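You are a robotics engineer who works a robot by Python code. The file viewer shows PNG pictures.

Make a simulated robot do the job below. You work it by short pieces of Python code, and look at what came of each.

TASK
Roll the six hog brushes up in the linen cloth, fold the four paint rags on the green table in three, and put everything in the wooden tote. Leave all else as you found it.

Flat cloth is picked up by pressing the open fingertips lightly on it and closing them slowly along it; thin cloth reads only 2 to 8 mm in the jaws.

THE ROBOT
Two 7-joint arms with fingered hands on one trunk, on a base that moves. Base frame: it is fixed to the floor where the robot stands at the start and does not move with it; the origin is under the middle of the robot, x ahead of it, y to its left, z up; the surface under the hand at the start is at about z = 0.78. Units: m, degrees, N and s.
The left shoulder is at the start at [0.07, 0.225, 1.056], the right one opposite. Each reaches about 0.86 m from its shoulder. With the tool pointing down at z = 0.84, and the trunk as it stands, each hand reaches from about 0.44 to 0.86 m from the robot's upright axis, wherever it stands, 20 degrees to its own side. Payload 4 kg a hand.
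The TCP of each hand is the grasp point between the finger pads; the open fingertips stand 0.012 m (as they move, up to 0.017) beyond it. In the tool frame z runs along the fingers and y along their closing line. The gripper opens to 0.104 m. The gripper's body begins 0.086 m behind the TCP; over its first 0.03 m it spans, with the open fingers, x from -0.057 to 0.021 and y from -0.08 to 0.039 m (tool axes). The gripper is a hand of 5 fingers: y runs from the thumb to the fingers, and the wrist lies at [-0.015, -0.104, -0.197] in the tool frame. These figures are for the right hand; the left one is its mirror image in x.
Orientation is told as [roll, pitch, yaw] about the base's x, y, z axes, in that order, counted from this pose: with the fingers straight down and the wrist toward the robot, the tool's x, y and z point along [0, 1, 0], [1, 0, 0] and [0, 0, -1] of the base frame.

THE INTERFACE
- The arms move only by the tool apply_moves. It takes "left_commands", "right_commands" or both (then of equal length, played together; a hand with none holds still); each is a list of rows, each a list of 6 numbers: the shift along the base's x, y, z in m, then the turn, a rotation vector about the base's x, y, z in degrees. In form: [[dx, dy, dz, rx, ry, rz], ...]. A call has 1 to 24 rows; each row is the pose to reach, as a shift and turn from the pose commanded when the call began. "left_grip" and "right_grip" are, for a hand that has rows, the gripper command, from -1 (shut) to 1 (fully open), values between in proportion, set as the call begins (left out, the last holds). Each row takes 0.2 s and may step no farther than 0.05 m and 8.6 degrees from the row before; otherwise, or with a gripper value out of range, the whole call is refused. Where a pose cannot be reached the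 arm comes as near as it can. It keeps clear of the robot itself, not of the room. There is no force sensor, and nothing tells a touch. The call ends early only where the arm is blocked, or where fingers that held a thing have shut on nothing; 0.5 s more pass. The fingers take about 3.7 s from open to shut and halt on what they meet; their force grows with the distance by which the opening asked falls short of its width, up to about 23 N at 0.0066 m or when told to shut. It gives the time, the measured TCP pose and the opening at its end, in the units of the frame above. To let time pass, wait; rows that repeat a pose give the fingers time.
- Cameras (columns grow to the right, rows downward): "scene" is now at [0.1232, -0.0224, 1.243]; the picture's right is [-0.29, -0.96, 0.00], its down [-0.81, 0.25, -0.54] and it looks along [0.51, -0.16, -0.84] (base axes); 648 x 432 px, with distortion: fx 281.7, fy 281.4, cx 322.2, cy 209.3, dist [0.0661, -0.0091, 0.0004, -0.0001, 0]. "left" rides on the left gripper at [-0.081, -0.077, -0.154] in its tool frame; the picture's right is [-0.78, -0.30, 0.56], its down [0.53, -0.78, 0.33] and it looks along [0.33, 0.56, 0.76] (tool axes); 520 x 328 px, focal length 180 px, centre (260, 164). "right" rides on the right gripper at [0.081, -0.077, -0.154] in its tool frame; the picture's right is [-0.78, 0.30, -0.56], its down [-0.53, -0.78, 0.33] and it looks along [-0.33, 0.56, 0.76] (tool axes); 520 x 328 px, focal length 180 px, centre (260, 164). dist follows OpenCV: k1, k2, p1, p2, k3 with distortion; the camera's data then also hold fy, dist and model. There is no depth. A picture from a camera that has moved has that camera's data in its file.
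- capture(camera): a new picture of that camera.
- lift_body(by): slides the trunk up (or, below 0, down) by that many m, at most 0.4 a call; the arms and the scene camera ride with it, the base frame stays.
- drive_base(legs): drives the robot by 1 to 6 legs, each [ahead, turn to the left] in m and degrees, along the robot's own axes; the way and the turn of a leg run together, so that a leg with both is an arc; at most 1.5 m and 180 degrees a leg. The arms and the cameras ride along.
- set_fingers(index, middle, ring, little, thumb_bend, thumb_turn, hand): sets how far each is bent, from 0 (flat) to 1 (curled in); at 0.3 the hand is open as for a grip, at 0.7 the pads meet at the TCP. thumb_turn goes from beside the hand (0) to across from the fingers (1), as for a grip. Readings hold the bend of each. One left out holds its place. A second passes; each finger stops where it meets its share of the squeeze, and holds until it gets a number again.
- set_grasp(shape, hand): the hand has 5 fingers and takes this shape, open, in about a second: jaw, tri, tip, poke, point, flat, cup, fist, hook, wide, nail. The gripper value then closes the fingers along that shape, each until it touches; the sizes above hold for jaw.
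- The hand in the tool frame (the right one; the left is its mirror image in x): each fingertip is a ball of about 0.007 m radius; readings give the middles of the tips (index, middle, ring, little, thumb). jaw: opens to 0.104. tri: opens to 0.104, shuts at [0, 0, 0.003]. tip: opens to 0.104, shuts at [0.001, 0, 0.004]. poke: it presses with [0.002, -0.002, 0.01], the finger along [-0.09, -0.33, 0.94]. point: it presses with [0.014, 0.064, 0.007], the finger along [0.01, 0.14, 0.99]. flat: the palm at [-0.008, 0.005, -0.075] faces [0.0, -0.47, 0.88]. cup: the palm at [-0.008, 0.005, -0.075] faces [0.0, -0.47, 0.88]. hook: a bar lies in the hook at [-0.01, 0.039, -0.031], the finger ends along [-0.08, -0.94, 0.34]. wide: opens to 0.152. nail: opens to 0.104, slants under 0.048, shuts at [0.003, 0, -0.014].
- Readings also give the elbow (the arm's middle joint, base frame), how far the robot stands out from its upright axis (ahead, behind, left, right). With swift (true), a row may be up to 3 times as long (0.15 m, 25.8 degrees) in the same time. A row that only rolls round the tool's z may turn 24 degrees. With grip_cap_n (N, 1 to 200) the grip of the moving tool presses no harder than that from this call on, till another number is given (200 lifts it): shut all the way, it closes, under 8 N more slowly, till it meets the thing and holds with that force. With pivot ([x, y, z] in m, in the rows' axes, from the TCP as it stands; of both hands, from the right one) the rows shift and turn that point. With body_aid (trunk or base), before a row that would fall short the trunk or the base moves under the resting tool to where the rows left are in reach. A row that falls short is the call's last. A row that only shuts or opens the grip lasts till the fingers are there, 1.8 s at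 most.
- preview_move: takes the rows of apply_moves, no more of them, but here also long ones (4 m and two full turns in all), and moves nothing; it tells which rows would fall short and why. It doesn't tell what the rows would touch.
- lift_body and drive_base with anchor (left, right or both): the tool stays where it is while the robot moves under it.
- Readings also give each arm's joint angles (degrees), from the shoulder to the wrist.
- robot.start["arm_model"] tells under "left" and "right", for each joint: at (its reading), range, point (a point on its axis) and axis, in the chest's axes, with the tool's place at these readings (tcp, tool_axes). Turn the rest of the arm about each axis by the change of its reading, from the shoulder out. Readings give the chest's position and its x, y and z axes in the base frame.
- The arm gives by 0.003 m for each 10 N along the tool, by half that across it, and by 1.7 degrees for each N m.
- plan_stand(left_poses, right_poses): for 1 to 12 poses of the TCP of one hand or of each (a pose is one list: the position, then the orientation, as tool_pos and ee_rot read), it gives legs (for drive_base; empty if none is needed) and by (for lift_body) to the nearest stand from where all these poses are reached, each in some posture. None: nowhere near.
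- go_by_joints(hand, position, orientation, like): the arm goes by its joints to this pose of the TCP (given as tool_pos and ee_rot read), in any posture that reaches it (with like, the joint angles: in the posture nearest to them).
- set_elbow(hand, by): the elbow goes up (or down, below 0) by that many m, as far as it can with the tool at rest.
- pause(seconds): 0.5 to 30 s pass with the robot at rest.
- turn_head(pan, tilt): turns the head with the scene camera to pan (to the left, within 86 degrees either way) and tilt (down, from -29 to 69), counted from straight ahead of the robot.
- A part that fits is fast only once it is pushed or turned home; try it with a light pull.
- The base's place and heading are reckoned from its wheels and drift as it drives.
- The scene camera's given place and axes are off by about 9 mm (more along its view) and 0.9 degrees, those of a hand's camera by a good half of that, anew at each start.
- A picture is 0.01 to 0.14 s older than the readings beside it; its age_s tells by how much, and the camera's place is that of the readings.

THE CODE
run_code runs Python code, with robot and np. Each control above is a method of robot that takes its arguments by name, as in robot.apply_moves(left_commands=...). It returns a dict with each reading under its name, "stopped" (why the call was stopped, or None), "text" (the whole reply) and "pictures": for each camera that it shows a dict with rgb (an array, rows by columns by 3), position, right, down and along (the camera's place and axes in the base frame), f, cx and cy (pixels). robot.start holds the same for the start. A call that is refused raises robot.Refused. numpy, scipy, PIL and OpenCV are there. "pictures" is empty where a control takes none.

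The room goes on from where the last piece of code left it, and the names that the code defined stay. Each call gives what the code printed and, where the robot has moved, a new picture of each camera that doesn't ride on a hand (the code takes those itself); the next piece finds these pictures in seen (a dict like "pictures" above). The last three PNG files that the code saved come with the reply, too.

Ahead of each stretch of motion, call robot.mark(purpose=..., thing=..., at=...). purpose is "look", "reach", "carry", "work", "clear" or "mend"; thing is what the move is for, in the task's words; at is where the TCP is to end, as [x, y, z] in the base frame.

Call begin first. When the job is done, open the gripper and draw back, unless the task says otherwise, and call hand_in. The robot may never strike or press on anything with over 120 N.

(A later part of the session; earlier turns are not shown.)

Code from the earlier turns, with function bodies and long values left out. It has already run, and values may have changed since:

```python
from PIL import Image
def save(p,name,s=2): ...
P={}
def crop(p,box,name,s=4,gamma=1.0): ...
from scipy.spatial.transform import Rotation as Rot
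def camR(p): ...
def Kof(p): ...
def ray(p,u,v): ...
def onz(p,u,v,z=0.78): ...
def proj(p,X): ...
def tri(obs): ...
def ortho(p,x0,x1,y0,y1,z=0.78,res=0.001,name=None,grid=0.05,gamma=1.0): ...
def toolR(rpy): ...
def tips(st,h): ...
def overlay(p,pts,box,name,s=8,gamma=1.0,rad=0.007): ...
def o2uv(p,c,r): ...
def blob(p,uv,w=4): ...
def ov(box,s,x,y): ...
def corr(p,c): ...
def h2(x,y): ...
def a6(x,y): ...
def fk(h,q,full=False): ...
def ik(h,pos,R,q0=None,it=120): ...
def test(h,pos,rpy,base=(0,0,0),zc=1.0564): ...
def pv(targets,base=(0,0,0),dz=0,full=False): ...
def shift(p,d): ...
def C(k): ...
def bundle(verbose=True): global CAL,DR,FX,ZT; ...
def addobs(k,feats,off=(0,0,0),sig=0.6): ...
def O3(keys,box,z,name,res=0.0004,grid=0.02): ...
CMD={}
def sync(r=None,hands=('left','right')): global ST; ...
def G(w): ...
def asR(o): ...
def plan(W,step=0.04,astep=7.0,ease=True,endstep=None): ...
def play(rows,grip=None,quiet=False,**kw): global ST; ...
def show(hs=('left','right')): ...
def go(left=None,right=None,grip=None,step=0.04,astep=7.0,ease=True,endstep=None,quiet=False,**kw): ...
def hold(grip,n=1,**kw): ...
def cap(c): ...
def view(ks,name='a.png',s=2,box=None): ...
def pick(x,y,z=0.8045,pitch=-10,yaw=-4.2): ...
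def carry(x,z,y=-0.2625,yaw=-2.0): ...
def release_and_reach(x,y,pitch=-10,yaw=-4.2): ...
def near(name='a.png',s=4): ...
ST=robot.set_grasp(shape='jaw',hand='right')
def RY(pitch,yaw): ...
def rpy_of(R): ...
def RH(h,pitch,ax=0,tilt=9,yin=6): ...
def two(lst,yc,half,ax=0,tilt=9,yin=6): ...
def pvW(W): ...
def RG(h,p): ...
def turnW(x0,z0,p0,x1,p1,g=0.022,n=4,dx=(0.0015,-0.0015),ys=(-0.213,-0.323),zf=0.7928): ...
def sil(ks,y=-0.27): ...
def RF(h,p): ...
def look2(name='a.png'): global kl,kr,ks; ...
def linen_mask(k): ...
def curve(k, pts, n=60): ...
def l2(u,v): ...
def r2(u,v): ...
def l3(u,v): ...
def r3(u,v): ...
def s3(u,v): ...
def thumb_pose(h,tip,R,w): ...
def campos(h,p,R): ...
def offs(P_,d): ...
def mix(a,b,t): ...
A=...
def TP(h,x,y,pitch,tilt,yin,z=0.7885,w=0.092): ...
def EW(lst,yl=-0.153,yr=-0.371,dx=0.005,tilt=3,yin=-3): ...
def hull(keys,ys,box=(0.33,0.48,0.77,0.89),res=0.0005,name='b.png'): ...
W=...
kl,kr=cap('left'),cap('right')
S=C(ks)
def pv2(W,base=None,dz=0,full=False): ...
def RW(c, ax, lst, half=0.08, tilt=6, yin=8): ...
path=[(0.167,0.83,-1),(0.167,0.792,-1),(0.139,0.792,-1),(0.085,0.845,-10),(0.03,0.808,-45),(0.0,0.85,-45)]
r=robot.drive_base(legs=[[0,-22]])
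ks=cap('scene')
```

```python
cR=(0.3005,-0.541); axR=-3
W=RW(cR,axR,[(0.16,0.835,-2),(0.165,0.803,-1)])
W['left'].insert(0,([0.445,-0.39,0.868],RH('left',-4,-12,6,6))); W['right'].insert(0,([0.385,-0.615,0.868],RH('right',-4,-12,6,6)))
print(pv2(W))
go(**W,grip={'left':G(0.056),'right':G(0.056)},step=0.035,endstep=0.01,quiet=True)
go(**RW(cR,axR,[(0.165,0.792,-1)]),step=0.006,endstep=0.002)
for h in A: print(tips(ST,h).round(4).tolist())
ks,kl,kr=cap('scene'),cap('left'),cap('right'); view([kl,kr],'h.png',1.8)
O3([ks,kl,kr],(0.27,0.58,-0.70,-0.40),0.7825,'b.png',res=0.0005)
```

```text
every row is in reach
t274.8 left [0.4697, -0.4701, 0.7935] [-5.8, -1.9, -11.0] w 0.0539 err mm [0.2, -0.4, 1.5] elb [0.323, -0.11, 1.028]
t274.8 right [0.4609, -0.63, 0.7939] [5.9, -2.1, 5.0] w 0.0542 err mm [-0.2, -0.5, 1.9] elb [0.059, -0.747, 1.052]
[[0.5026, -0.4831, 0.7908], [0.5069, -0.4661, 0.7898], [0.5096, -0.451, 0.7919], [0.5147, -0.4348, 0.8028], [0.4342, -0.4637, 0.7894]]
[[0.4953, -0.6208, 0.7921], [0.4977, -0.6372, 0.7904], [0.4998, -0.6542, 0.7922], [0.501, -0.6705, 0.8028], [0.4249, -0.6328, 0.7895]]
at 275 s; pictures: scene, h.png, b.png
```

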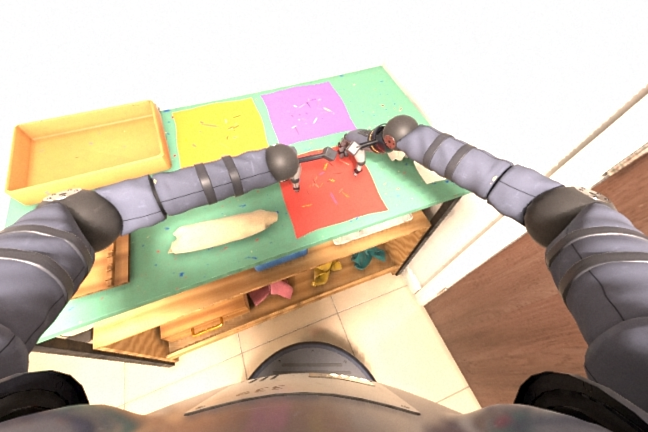

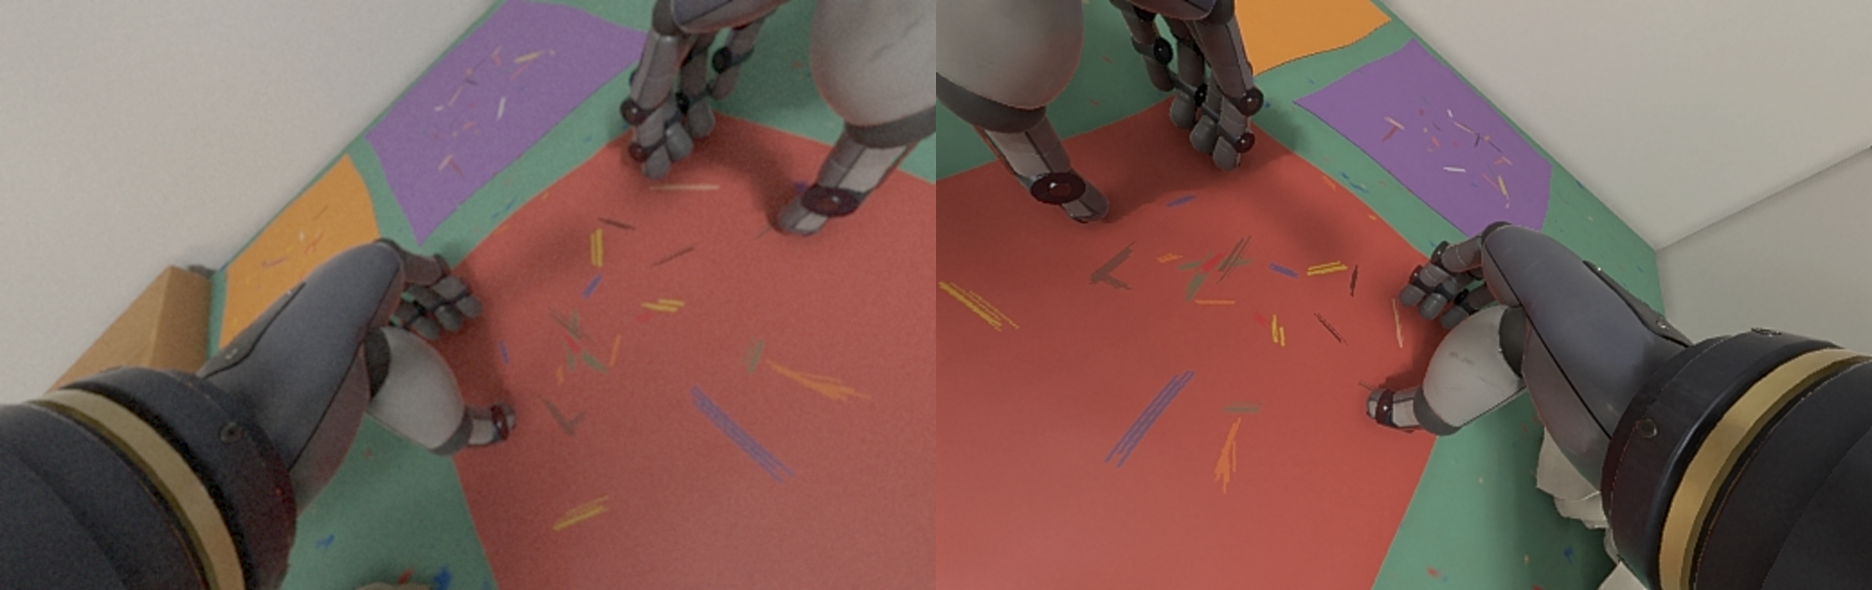

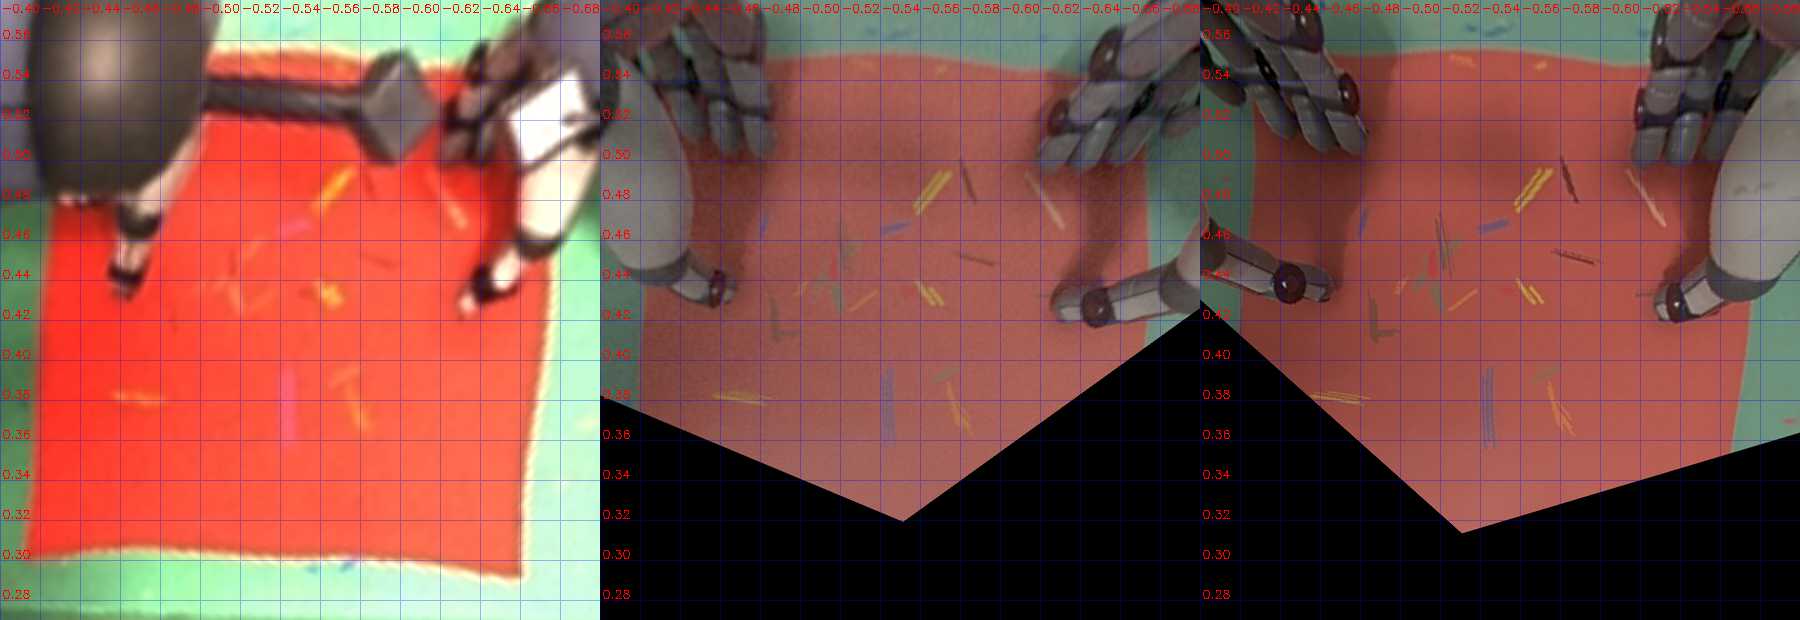

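```python
robot.mark(purpose='work',thing='red paint rag',at=[0.325,-0.623,0.808])
def pinch(ax,back=0.024,inw=0.002,n=11,m=9,cap_n=8,dz=0.0003):
    a=np.radians(ax); u=np.array([np.cos(a),np.sin(a),0]); v=np.array([-np.sin(a),np.cos(a),0]); t=np.minimum(1,np.arange(1,n+1)/m)[:,None]; rows={}
    for h,s in (('left',1),('right',-1)):
        rows[h]=np.c_[-t*back*u-t*s*inw*v+[0,0,dz],np.zeros((n,3))]
    return play(rows,{'left':-1,'right':-1},grip_cap_n=cap_n)
pinch(axR)
for h in A: print(tips(ST,h).round(4).tolist())
ks,kl,kr=cap('scene'),cap('left'),cap('right'); view([kl,kr],'h.png',1.8)
O3([ks,kl,kr],(0.27,0.58,-0.70,-0.40),0.7825,'b.png',res=0.0005)
```

```text
t277.5 left [0.444, -0.4703, 0.7943] [-5.8, -2.0, -11.1] w 0.0 err mm [-1.4, 0.2, 2.0] elb [0.321, -0.108, 1.024]
t277.5 right [0.4376, -0.6255, 0.7949] [6.0, -2.3, 5.1] w 0.0 err mm [0.4, 0.8, 2.6] elb [0.0389, -0.76, 1.049]
[[0.4445, -0.4787, 0.7907], [0.4579, -0.4628, 0.7903], [0.4505, -0.4448, 0.7903], [0.4544, -0.4293, 0.8016], [0.4332, -0.4689, 0.7897]]
[[0.4377, -0.6198, 0.7929], [0.4434, -0.6356, 0.7888], [0.44, -0.6521, 0.7918], [0.443, -0.669, 0.8024], [0.4319, -0.6257, 0.7919]]
at 278 s; pictures: scene, h.png, b.png
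```

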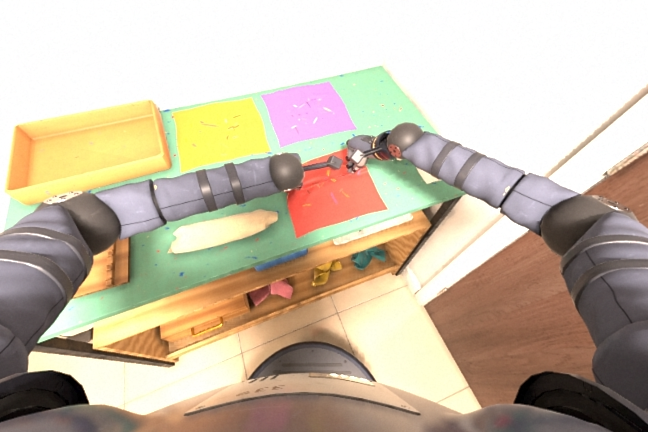

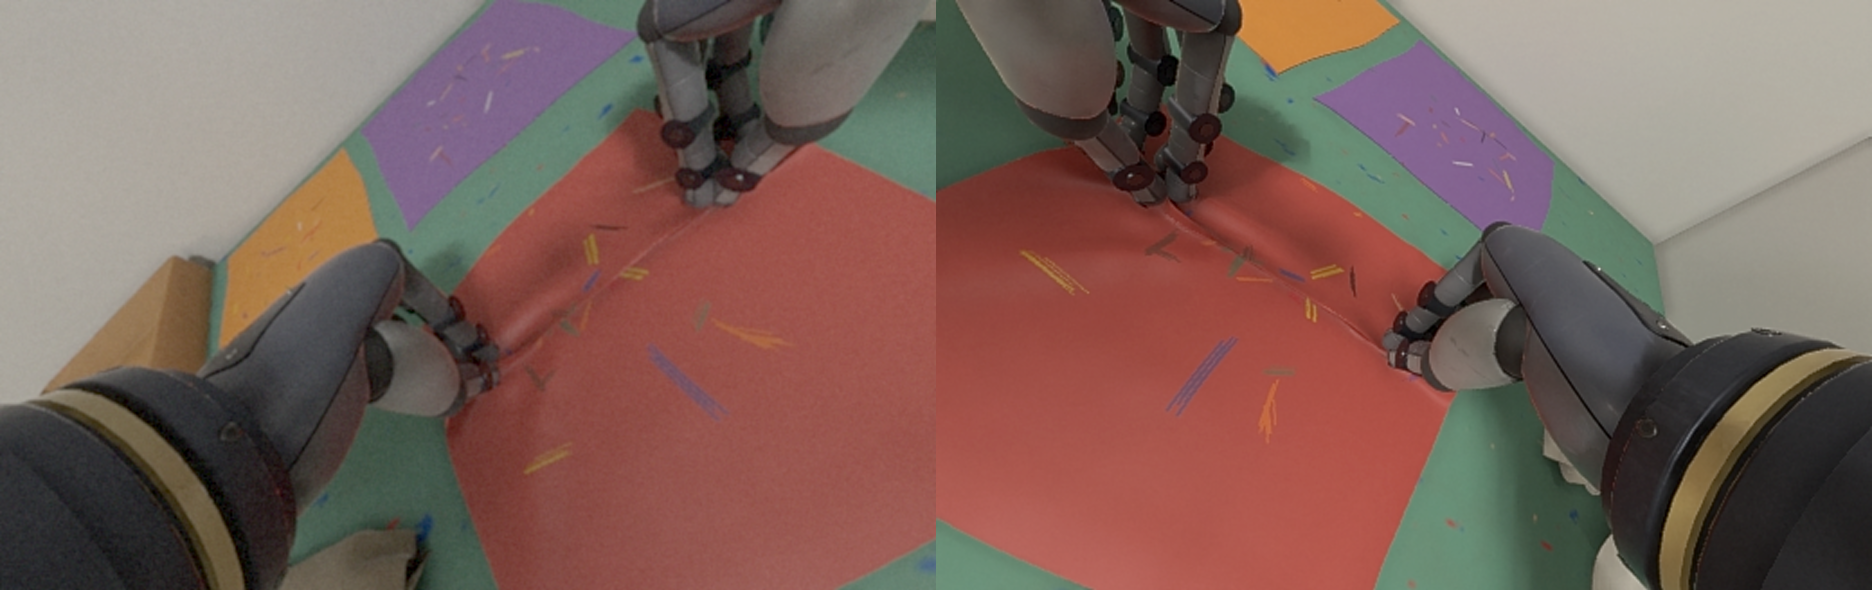

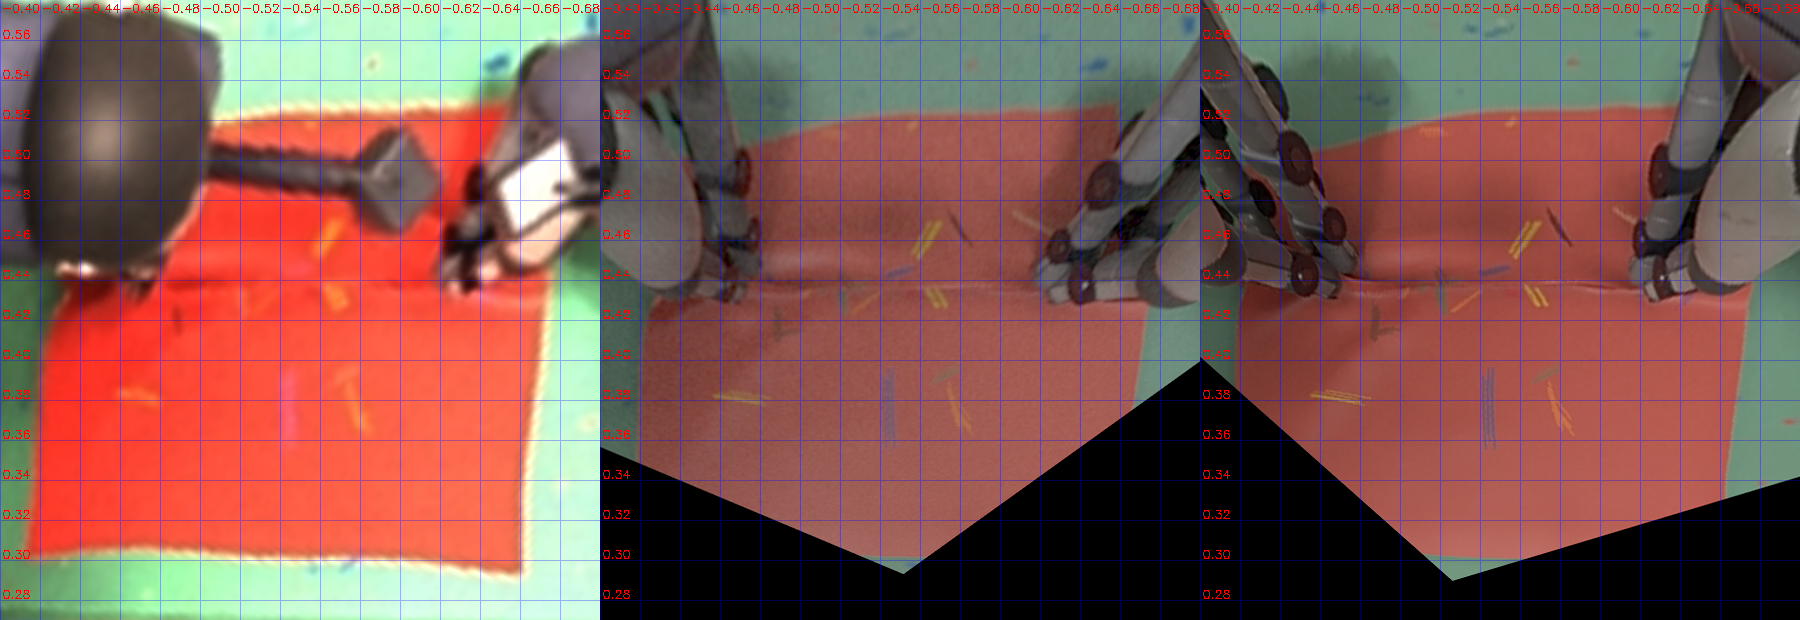

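```python
near('b.png')
def rel(d,ax=0):
    # shift both hands by (forward, up, dpitch) waypoints in the rag's axes
    a=np.radians(ax); u=np.array([np.cos(a),np.sin(a),0]); v=np.array([-np.sin(a),np.cos(a),0]); W={}
    for h in ('left','right'):
        p,R=CMD[h]; W[h]=[(p+f*u+[0,0,z],Rot.from_rotvec(v*pt,degrees=True).as_matrix()@R) for f,z,pt in d]
    return W
go(**rel([(-0.002,0.008,0),(-0.008,0.024,-2)],axR),step=0.008)
ks,kl,kr=cap('scene'),cap('left'),cap('right'); view([kl,kr],'h.png',1.8)
O3([ks,kl,kr],(0.27,0.58,-0.70,-0.40),0.7825,'a.png',res=0.0005)
```

```text
t279.5 left [0.4372, -0.4709, 0.8166] [-5.5, -3.5, -11.1] w 0.0 err mm [-0.2, -0.8, 0.3] elb [0.324, -0.105, 1.029]
t279.5 right [0.4293, -0.6264, 0.8161] [5.3, -3.9, 5.0] w 0.0 err mm [0.1, -0.5, -0.2] elb [0.026, -0.772, 1.054]
at 280 s; pictures: scene, b.png, h.png, a.png
```

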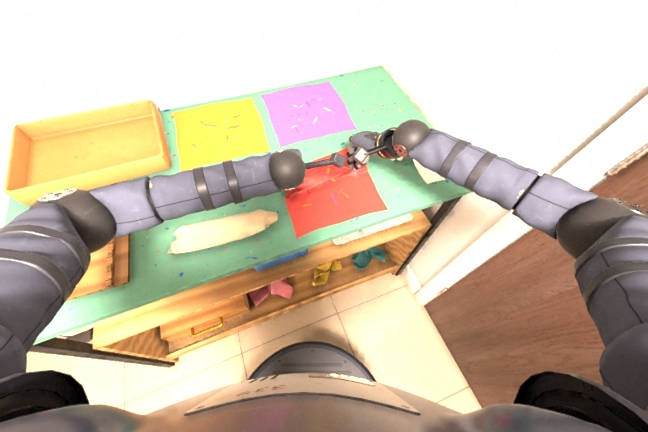

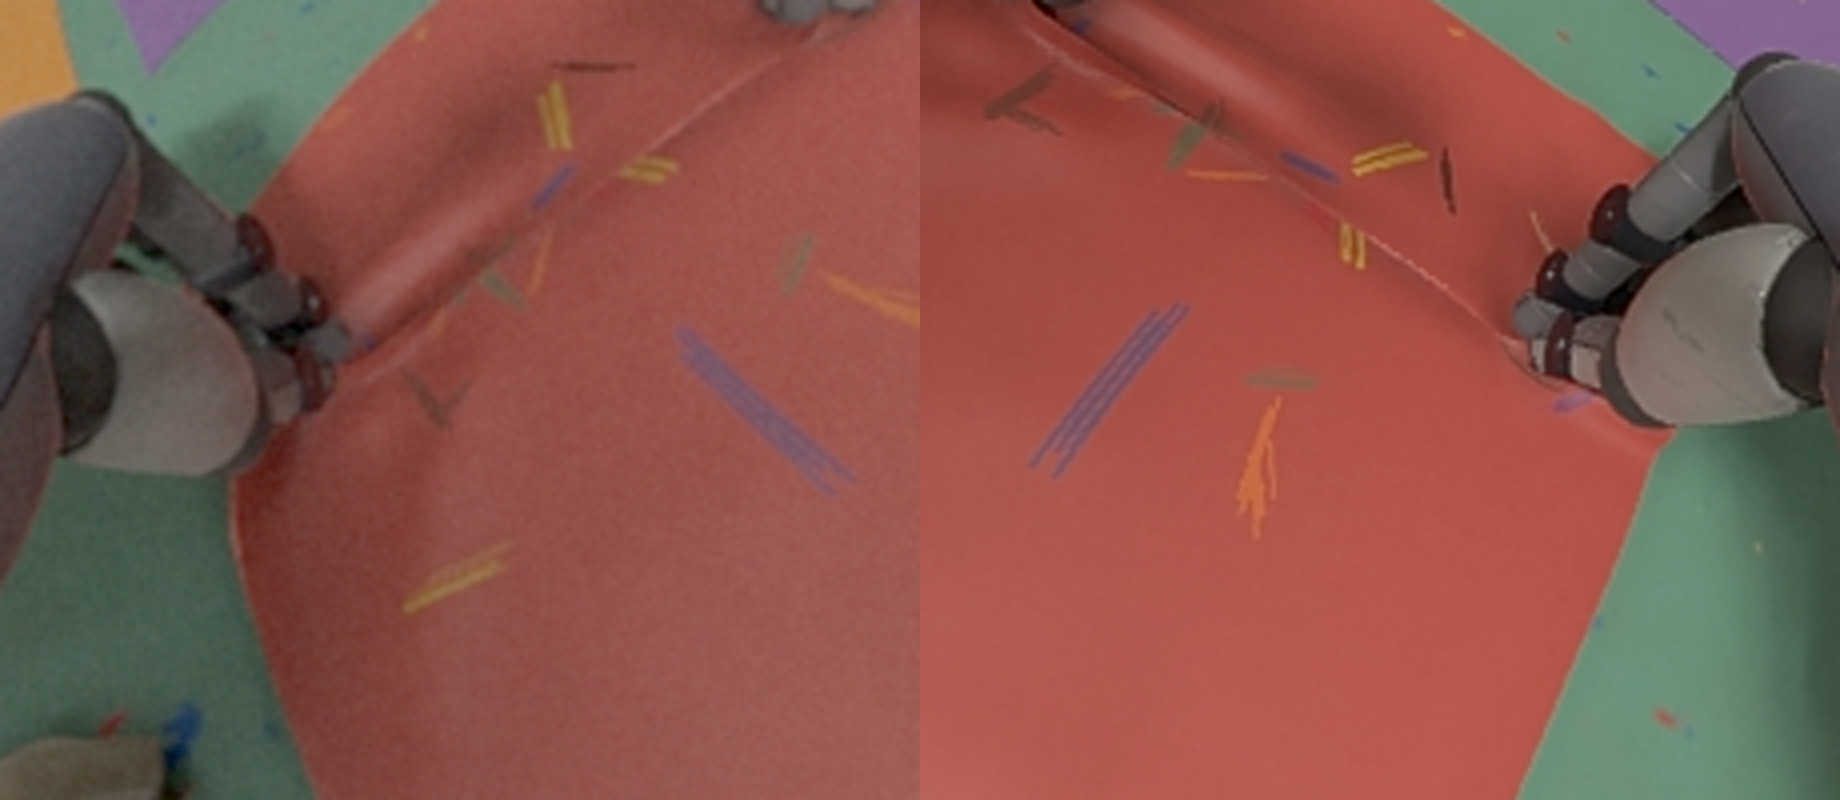

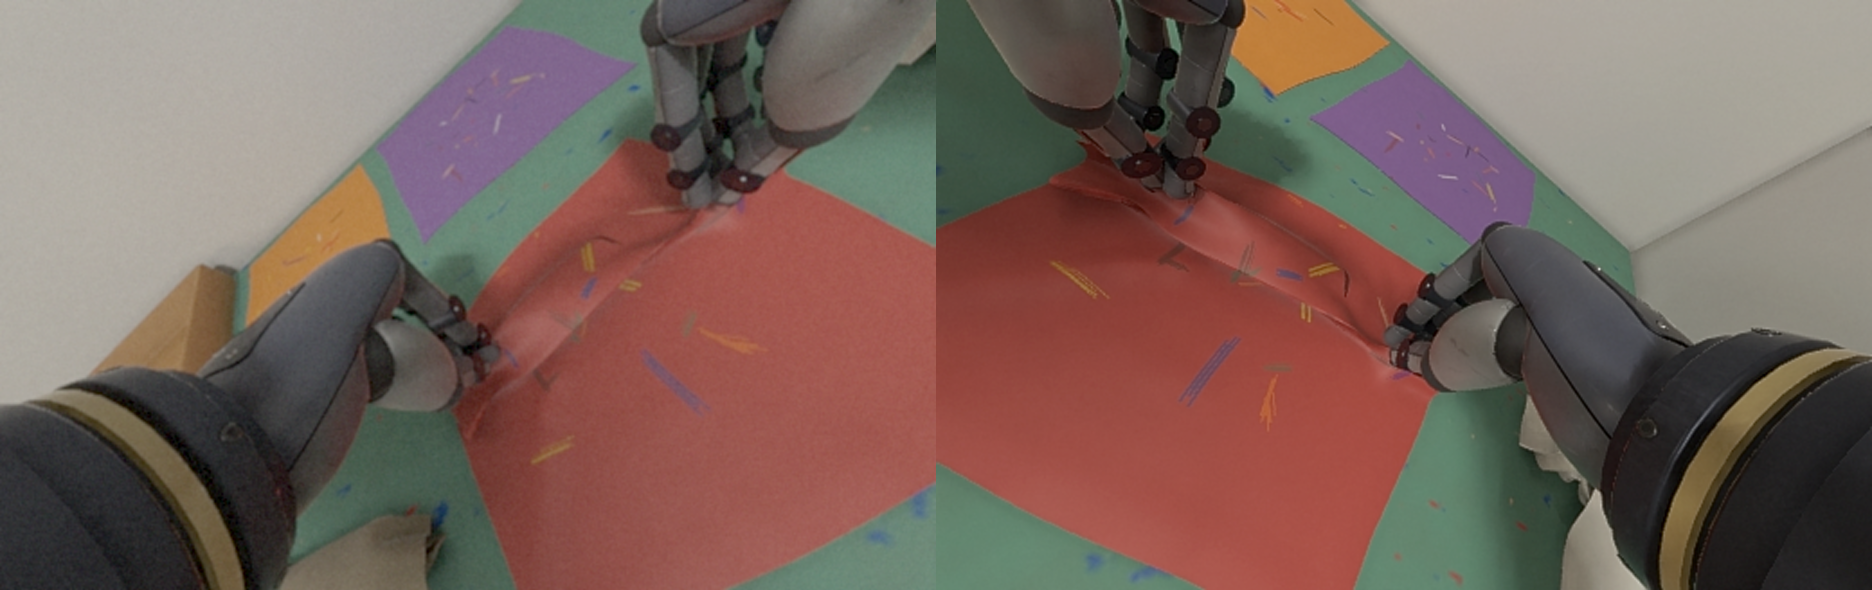

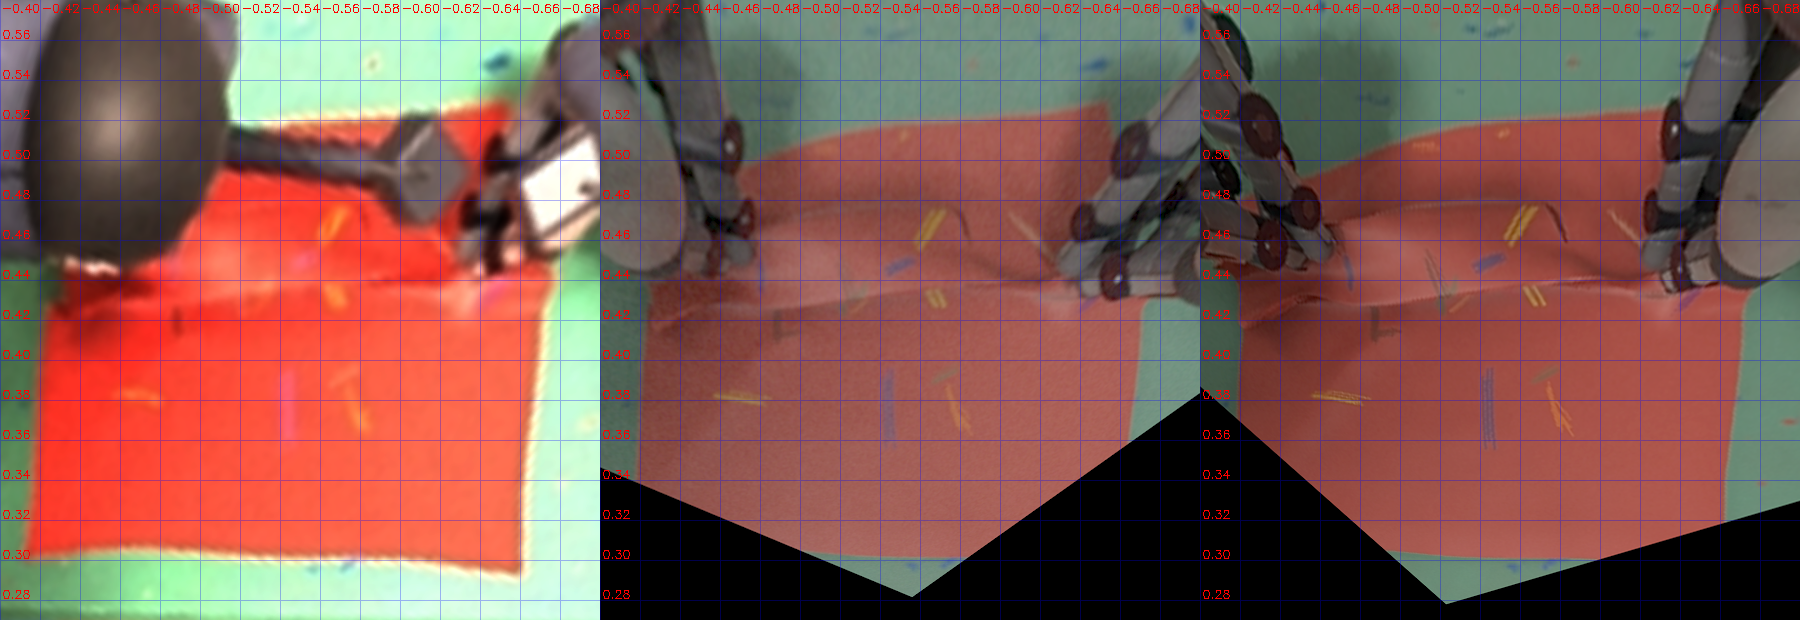

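```python
kflat=[k for k in P if k.startswith(('scene','left','right'))][-12:]
print(kflat)
go(**rel([(-0.02,0.025,-5),(-0.04,0.04,-12)],axR),step=0.015)
ks,kl,kr=cap('scene'),cap('left'),cap('right'); view([kl,kr],'h.png',1.8)
O3([ks,kl,kr],(0.27,0.58,-0.70,-0.40),0.7825,'a.png',res=0.0005)
near('b.png')
for h in A: print(tips(ST,h).round(4).tolist())
```

```text
['scene193', 'scene194', 'left195', 'right196', 'scene197', 'left198', 'right199', 'left200', 'right201', 'scene202', 'left203', 'right204']
t281.3 left [0.3966, -0.4687, 0.8564] [-3.9, -15.6, -11.3] w 0.0 err mm [-0.9, -0.7, 0.1] elb [0.322, -0.108, 1.025]
t281.3 right [0.3889, -0.6246, 0.8563] [3.8, -15.7, 5.1] w 0.0 err mm [-0.4, -0.8, -0.0] elb [-0.04, -0.8, 1.05]
[[0.3961, -0.4757, 0.8542], [0.4082, -0.46, 0.8551], [0.403, -0.4425, 0.853], [0.4045, -0.4265, 0.8656], [0.3948, -0.4653, 0.8533]]
[[0.3927, -0.6171, 0.8545], [0.395, -0.6352, 0.853], [0.3958, -0.651, 0.8553], [0.397, -0.6681, 0.8671], [0.3866, -0.6267, 0.8535]]
at 281 s; pictures: scene, h.png, a.png, b.png
```

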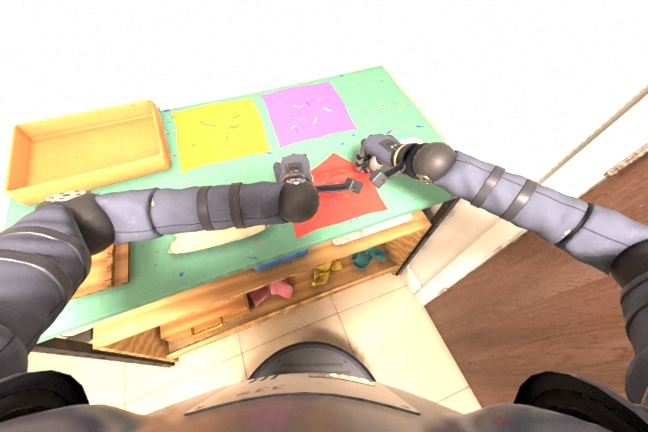

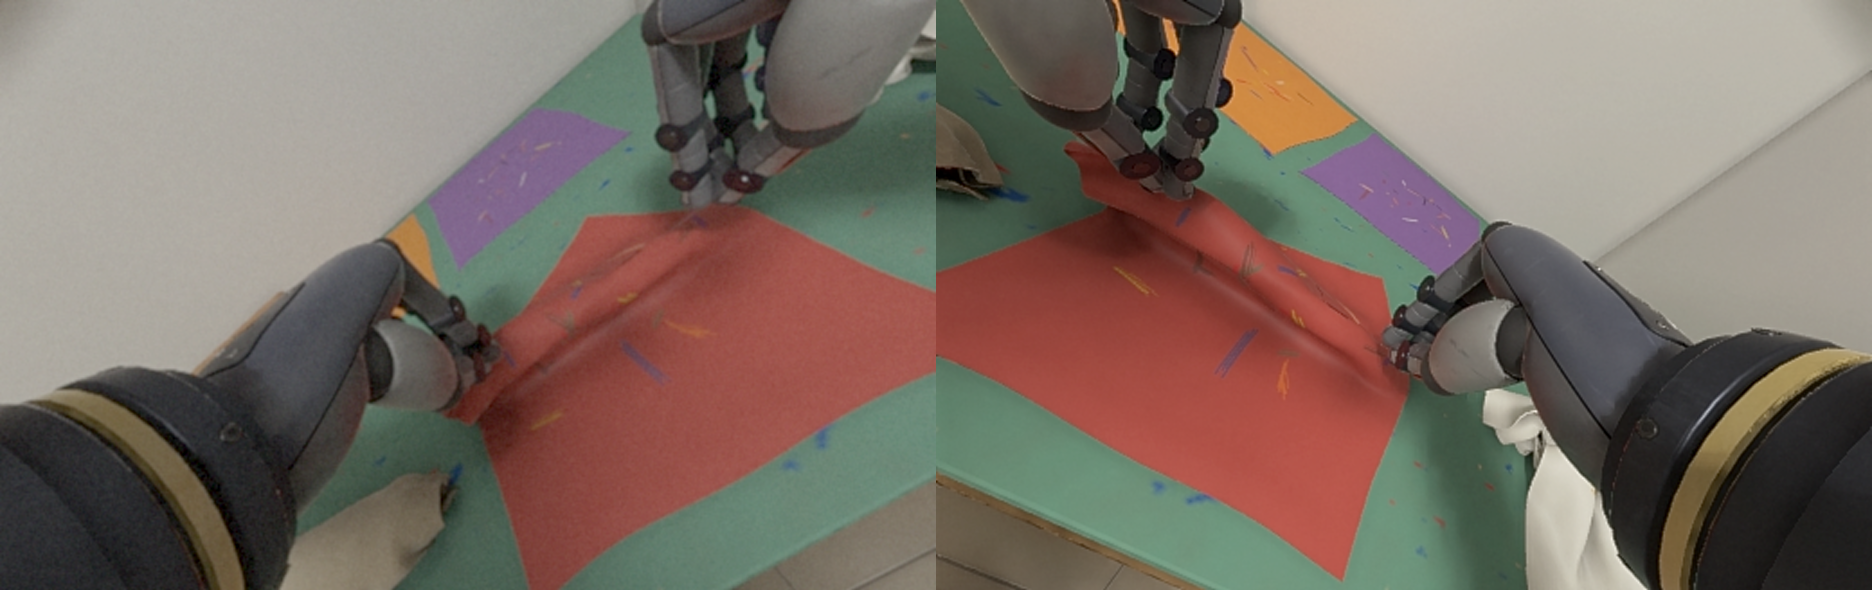

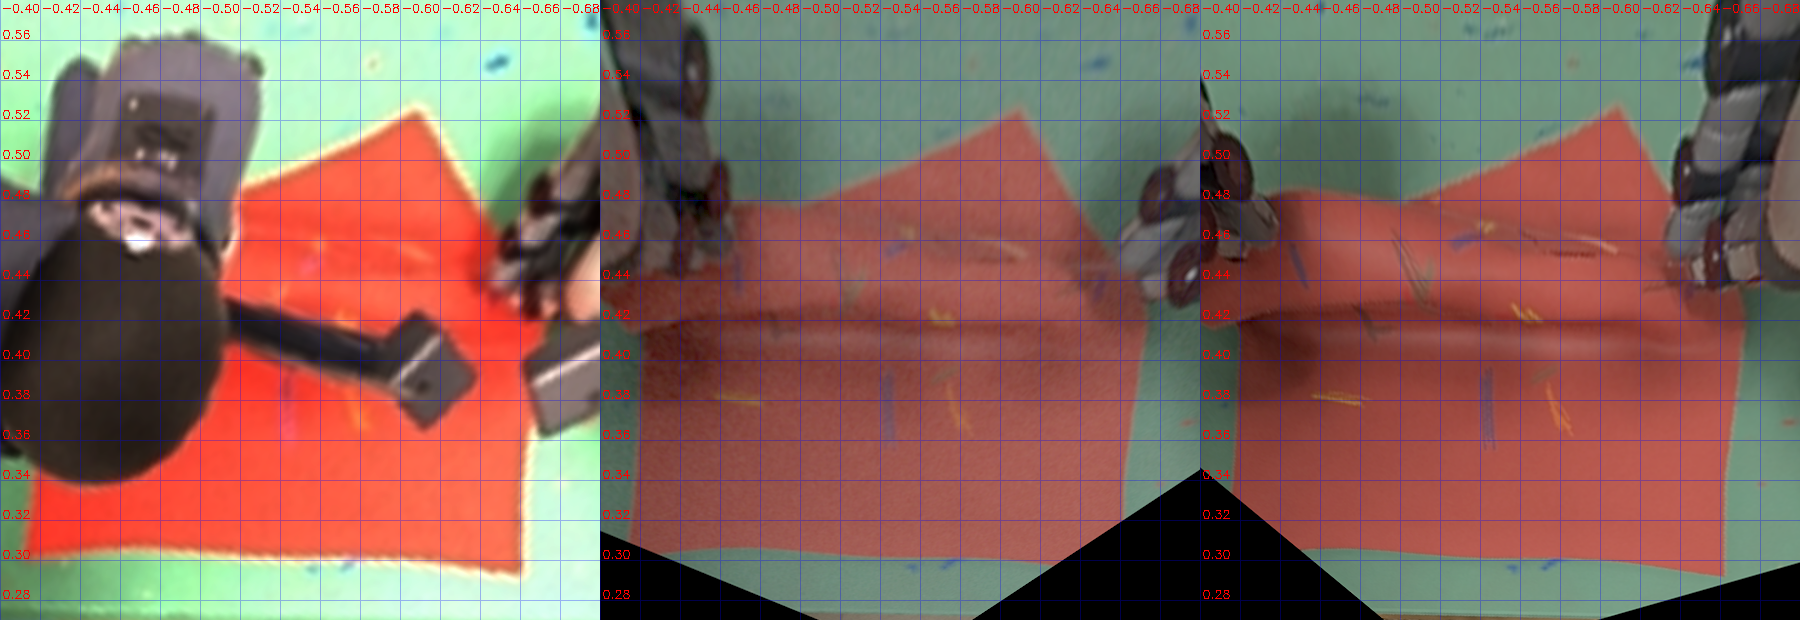

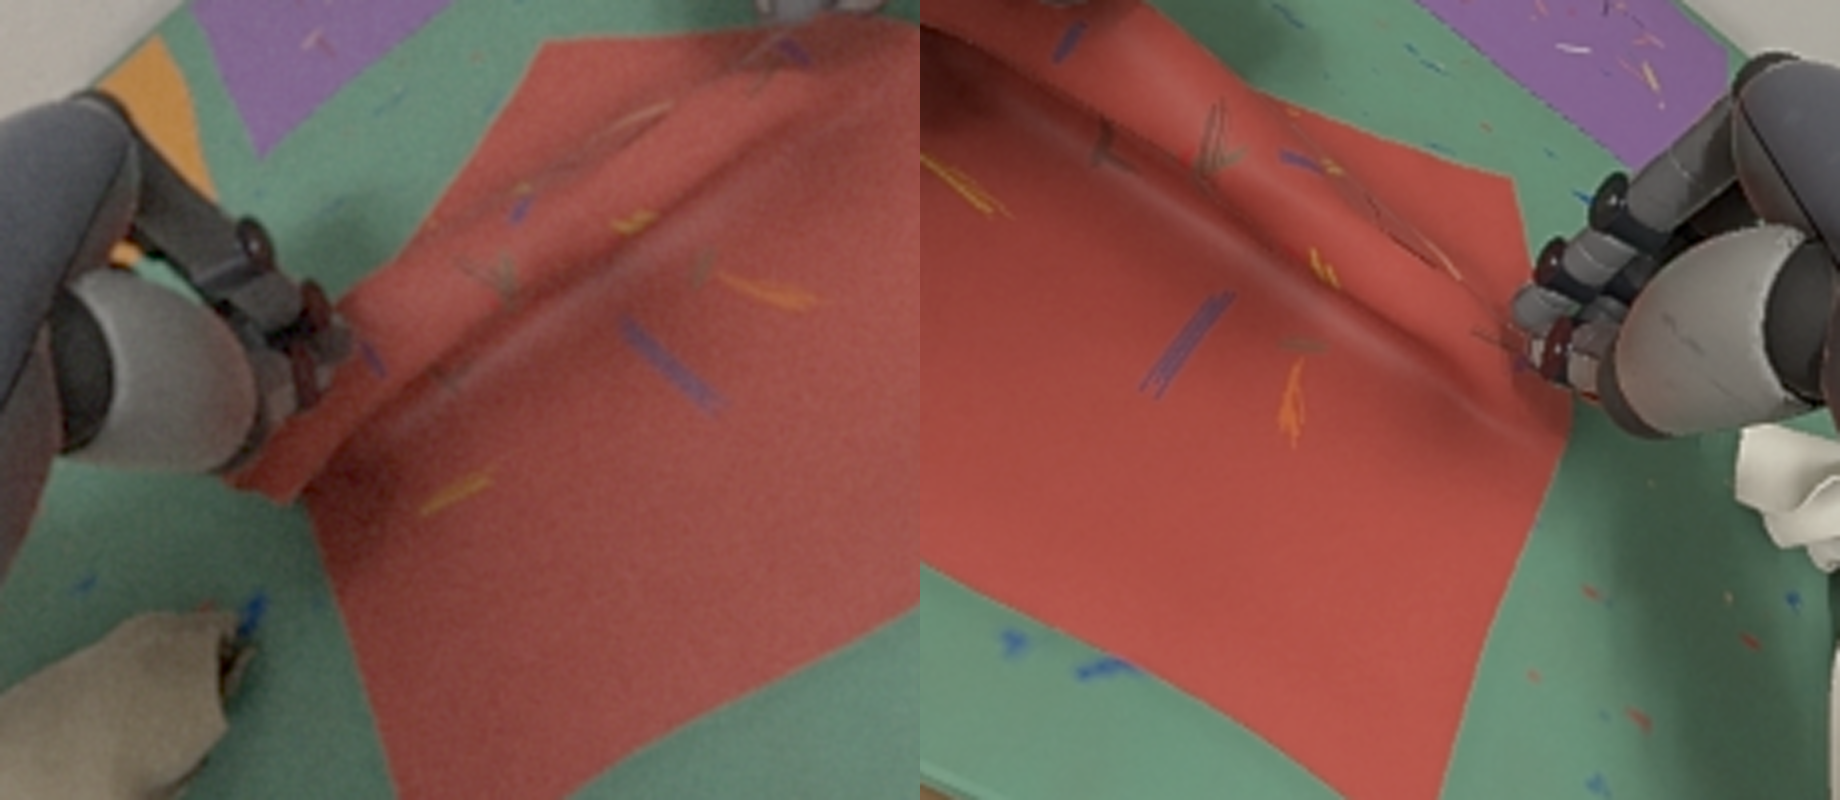

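```python
rowsI=[]
for a,b in [('left195','right196'),('left200','right201'),('left203','right204'),(kl,kr)]:
    rowsI.append(np.vstack([overlay(P[b],[],(50,50,200,150),None,3.1,0.7),overlay(P[a],[],(330,55,480,155),None,3.1,0.6)]))
Image.fromarray(np.hstack(rowsI)).save('a.png')
Image.fromarray(np.hstack([overlay(P['right201'],[],(60,65,190,145),None,7,0.7),overlay(P[kr],[],(60,65,190,145),None,7,0.7)])).save('b.png')
```

```text
at 281 s; pictures: a.png, b.png
```

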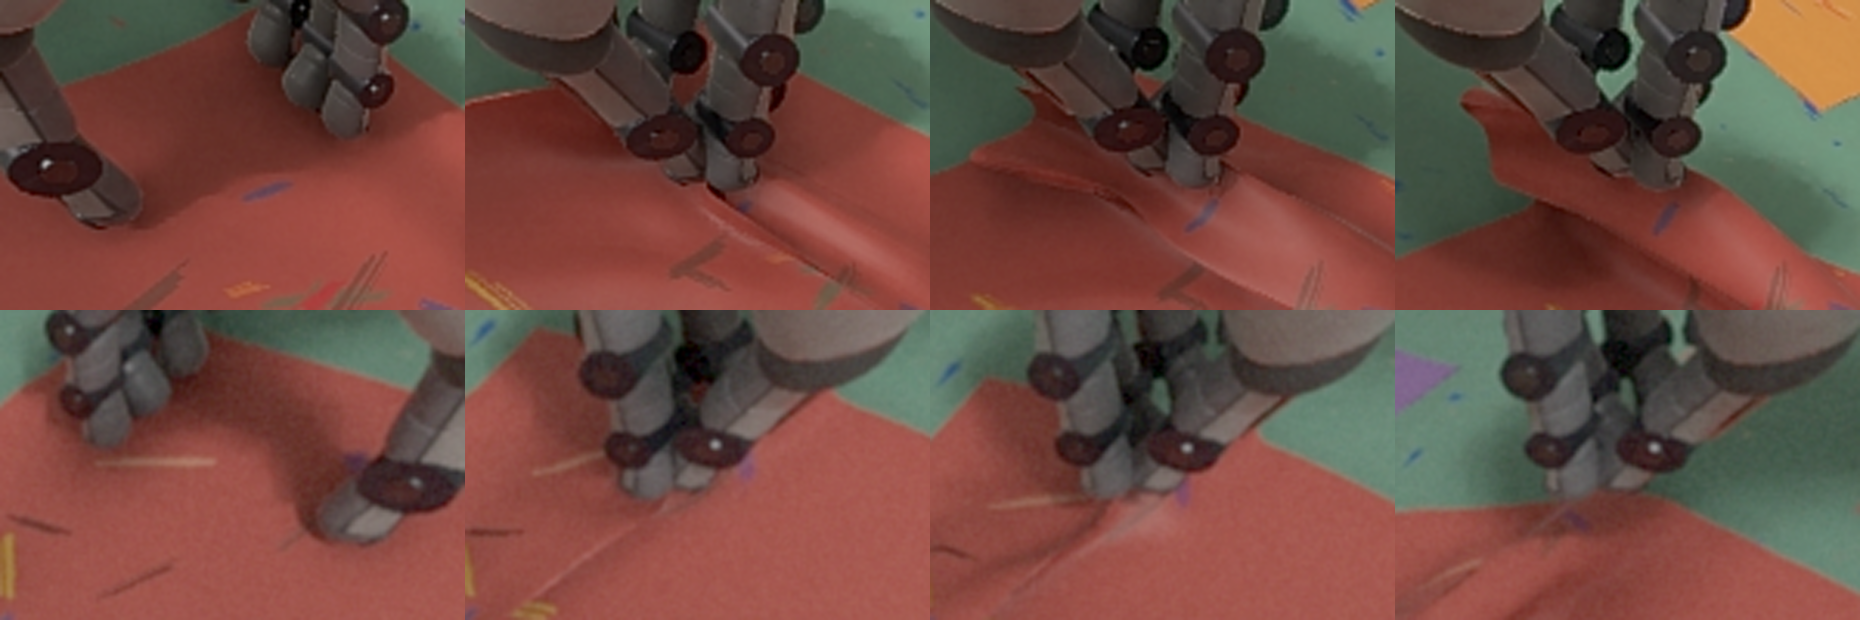

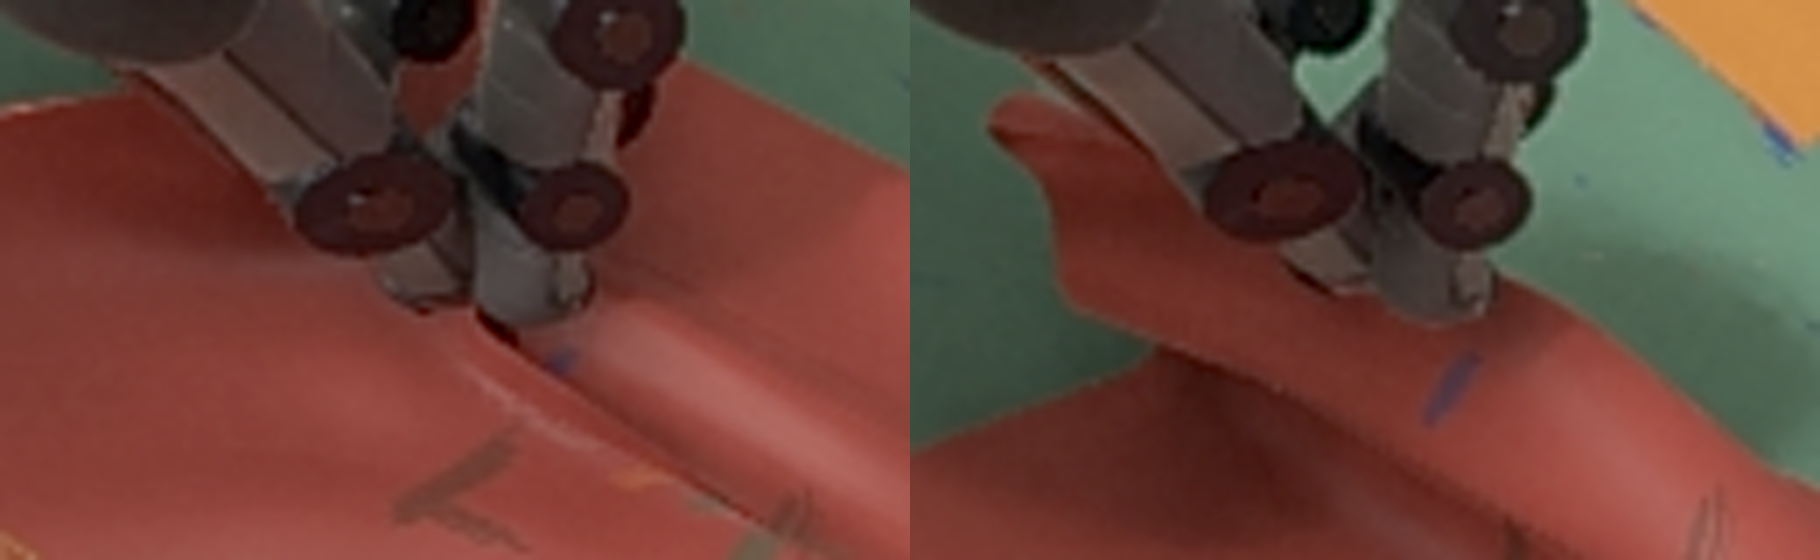

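```python
robot.mark(purpose='mend',thing='red paint rag',at=[0.468,-0.625,0.793])
W={'left':[([0.44,-0.469,0.845],RH('left',-8,axR,6,8)),([0.476,-0.469,0.815],RH('left',-2,axR,6,8)),([0.48,-0.469,0.80],RH('left',-1,axR,6,8))],
   'right':[([0.43,-0.628,0.856],RH('right',-8,axR,4,11)),([0.462,-0.63,0.845],RH('right',-2,axR,1,15)),([0.466,-0.63,0.832],RH('right',-1,axR,0,16))]}
go(**W,grip={'right':G(0.03)},step=0.015)
ks,kl,kr=cap('scene'),cap('left'),cap('right'); view([kl,kr],'h.png',1.8)
O3([ks,kl,kr],(0.27,0.58,-0.70,-0.40),0.7825,'a.png',res=0.0005)
```

```text
t283.7 left [0.4795, -0.4688, 0.8002] [-5.5, -2.1, -11.0] w 0.0 err mm [-0.5, 0.2, 0.2] elb [0.327, -0.11, 1.033]
t283.7 right [0.466, -0.6302, 0.8317] [-0.2, -1.1, 13.1] w 0.0318 err mm [0.0, -0.2, -0.3] elb [0.07, -0.755, 1.079]
at 284 s; pictures: scene, h.png, a.png
```

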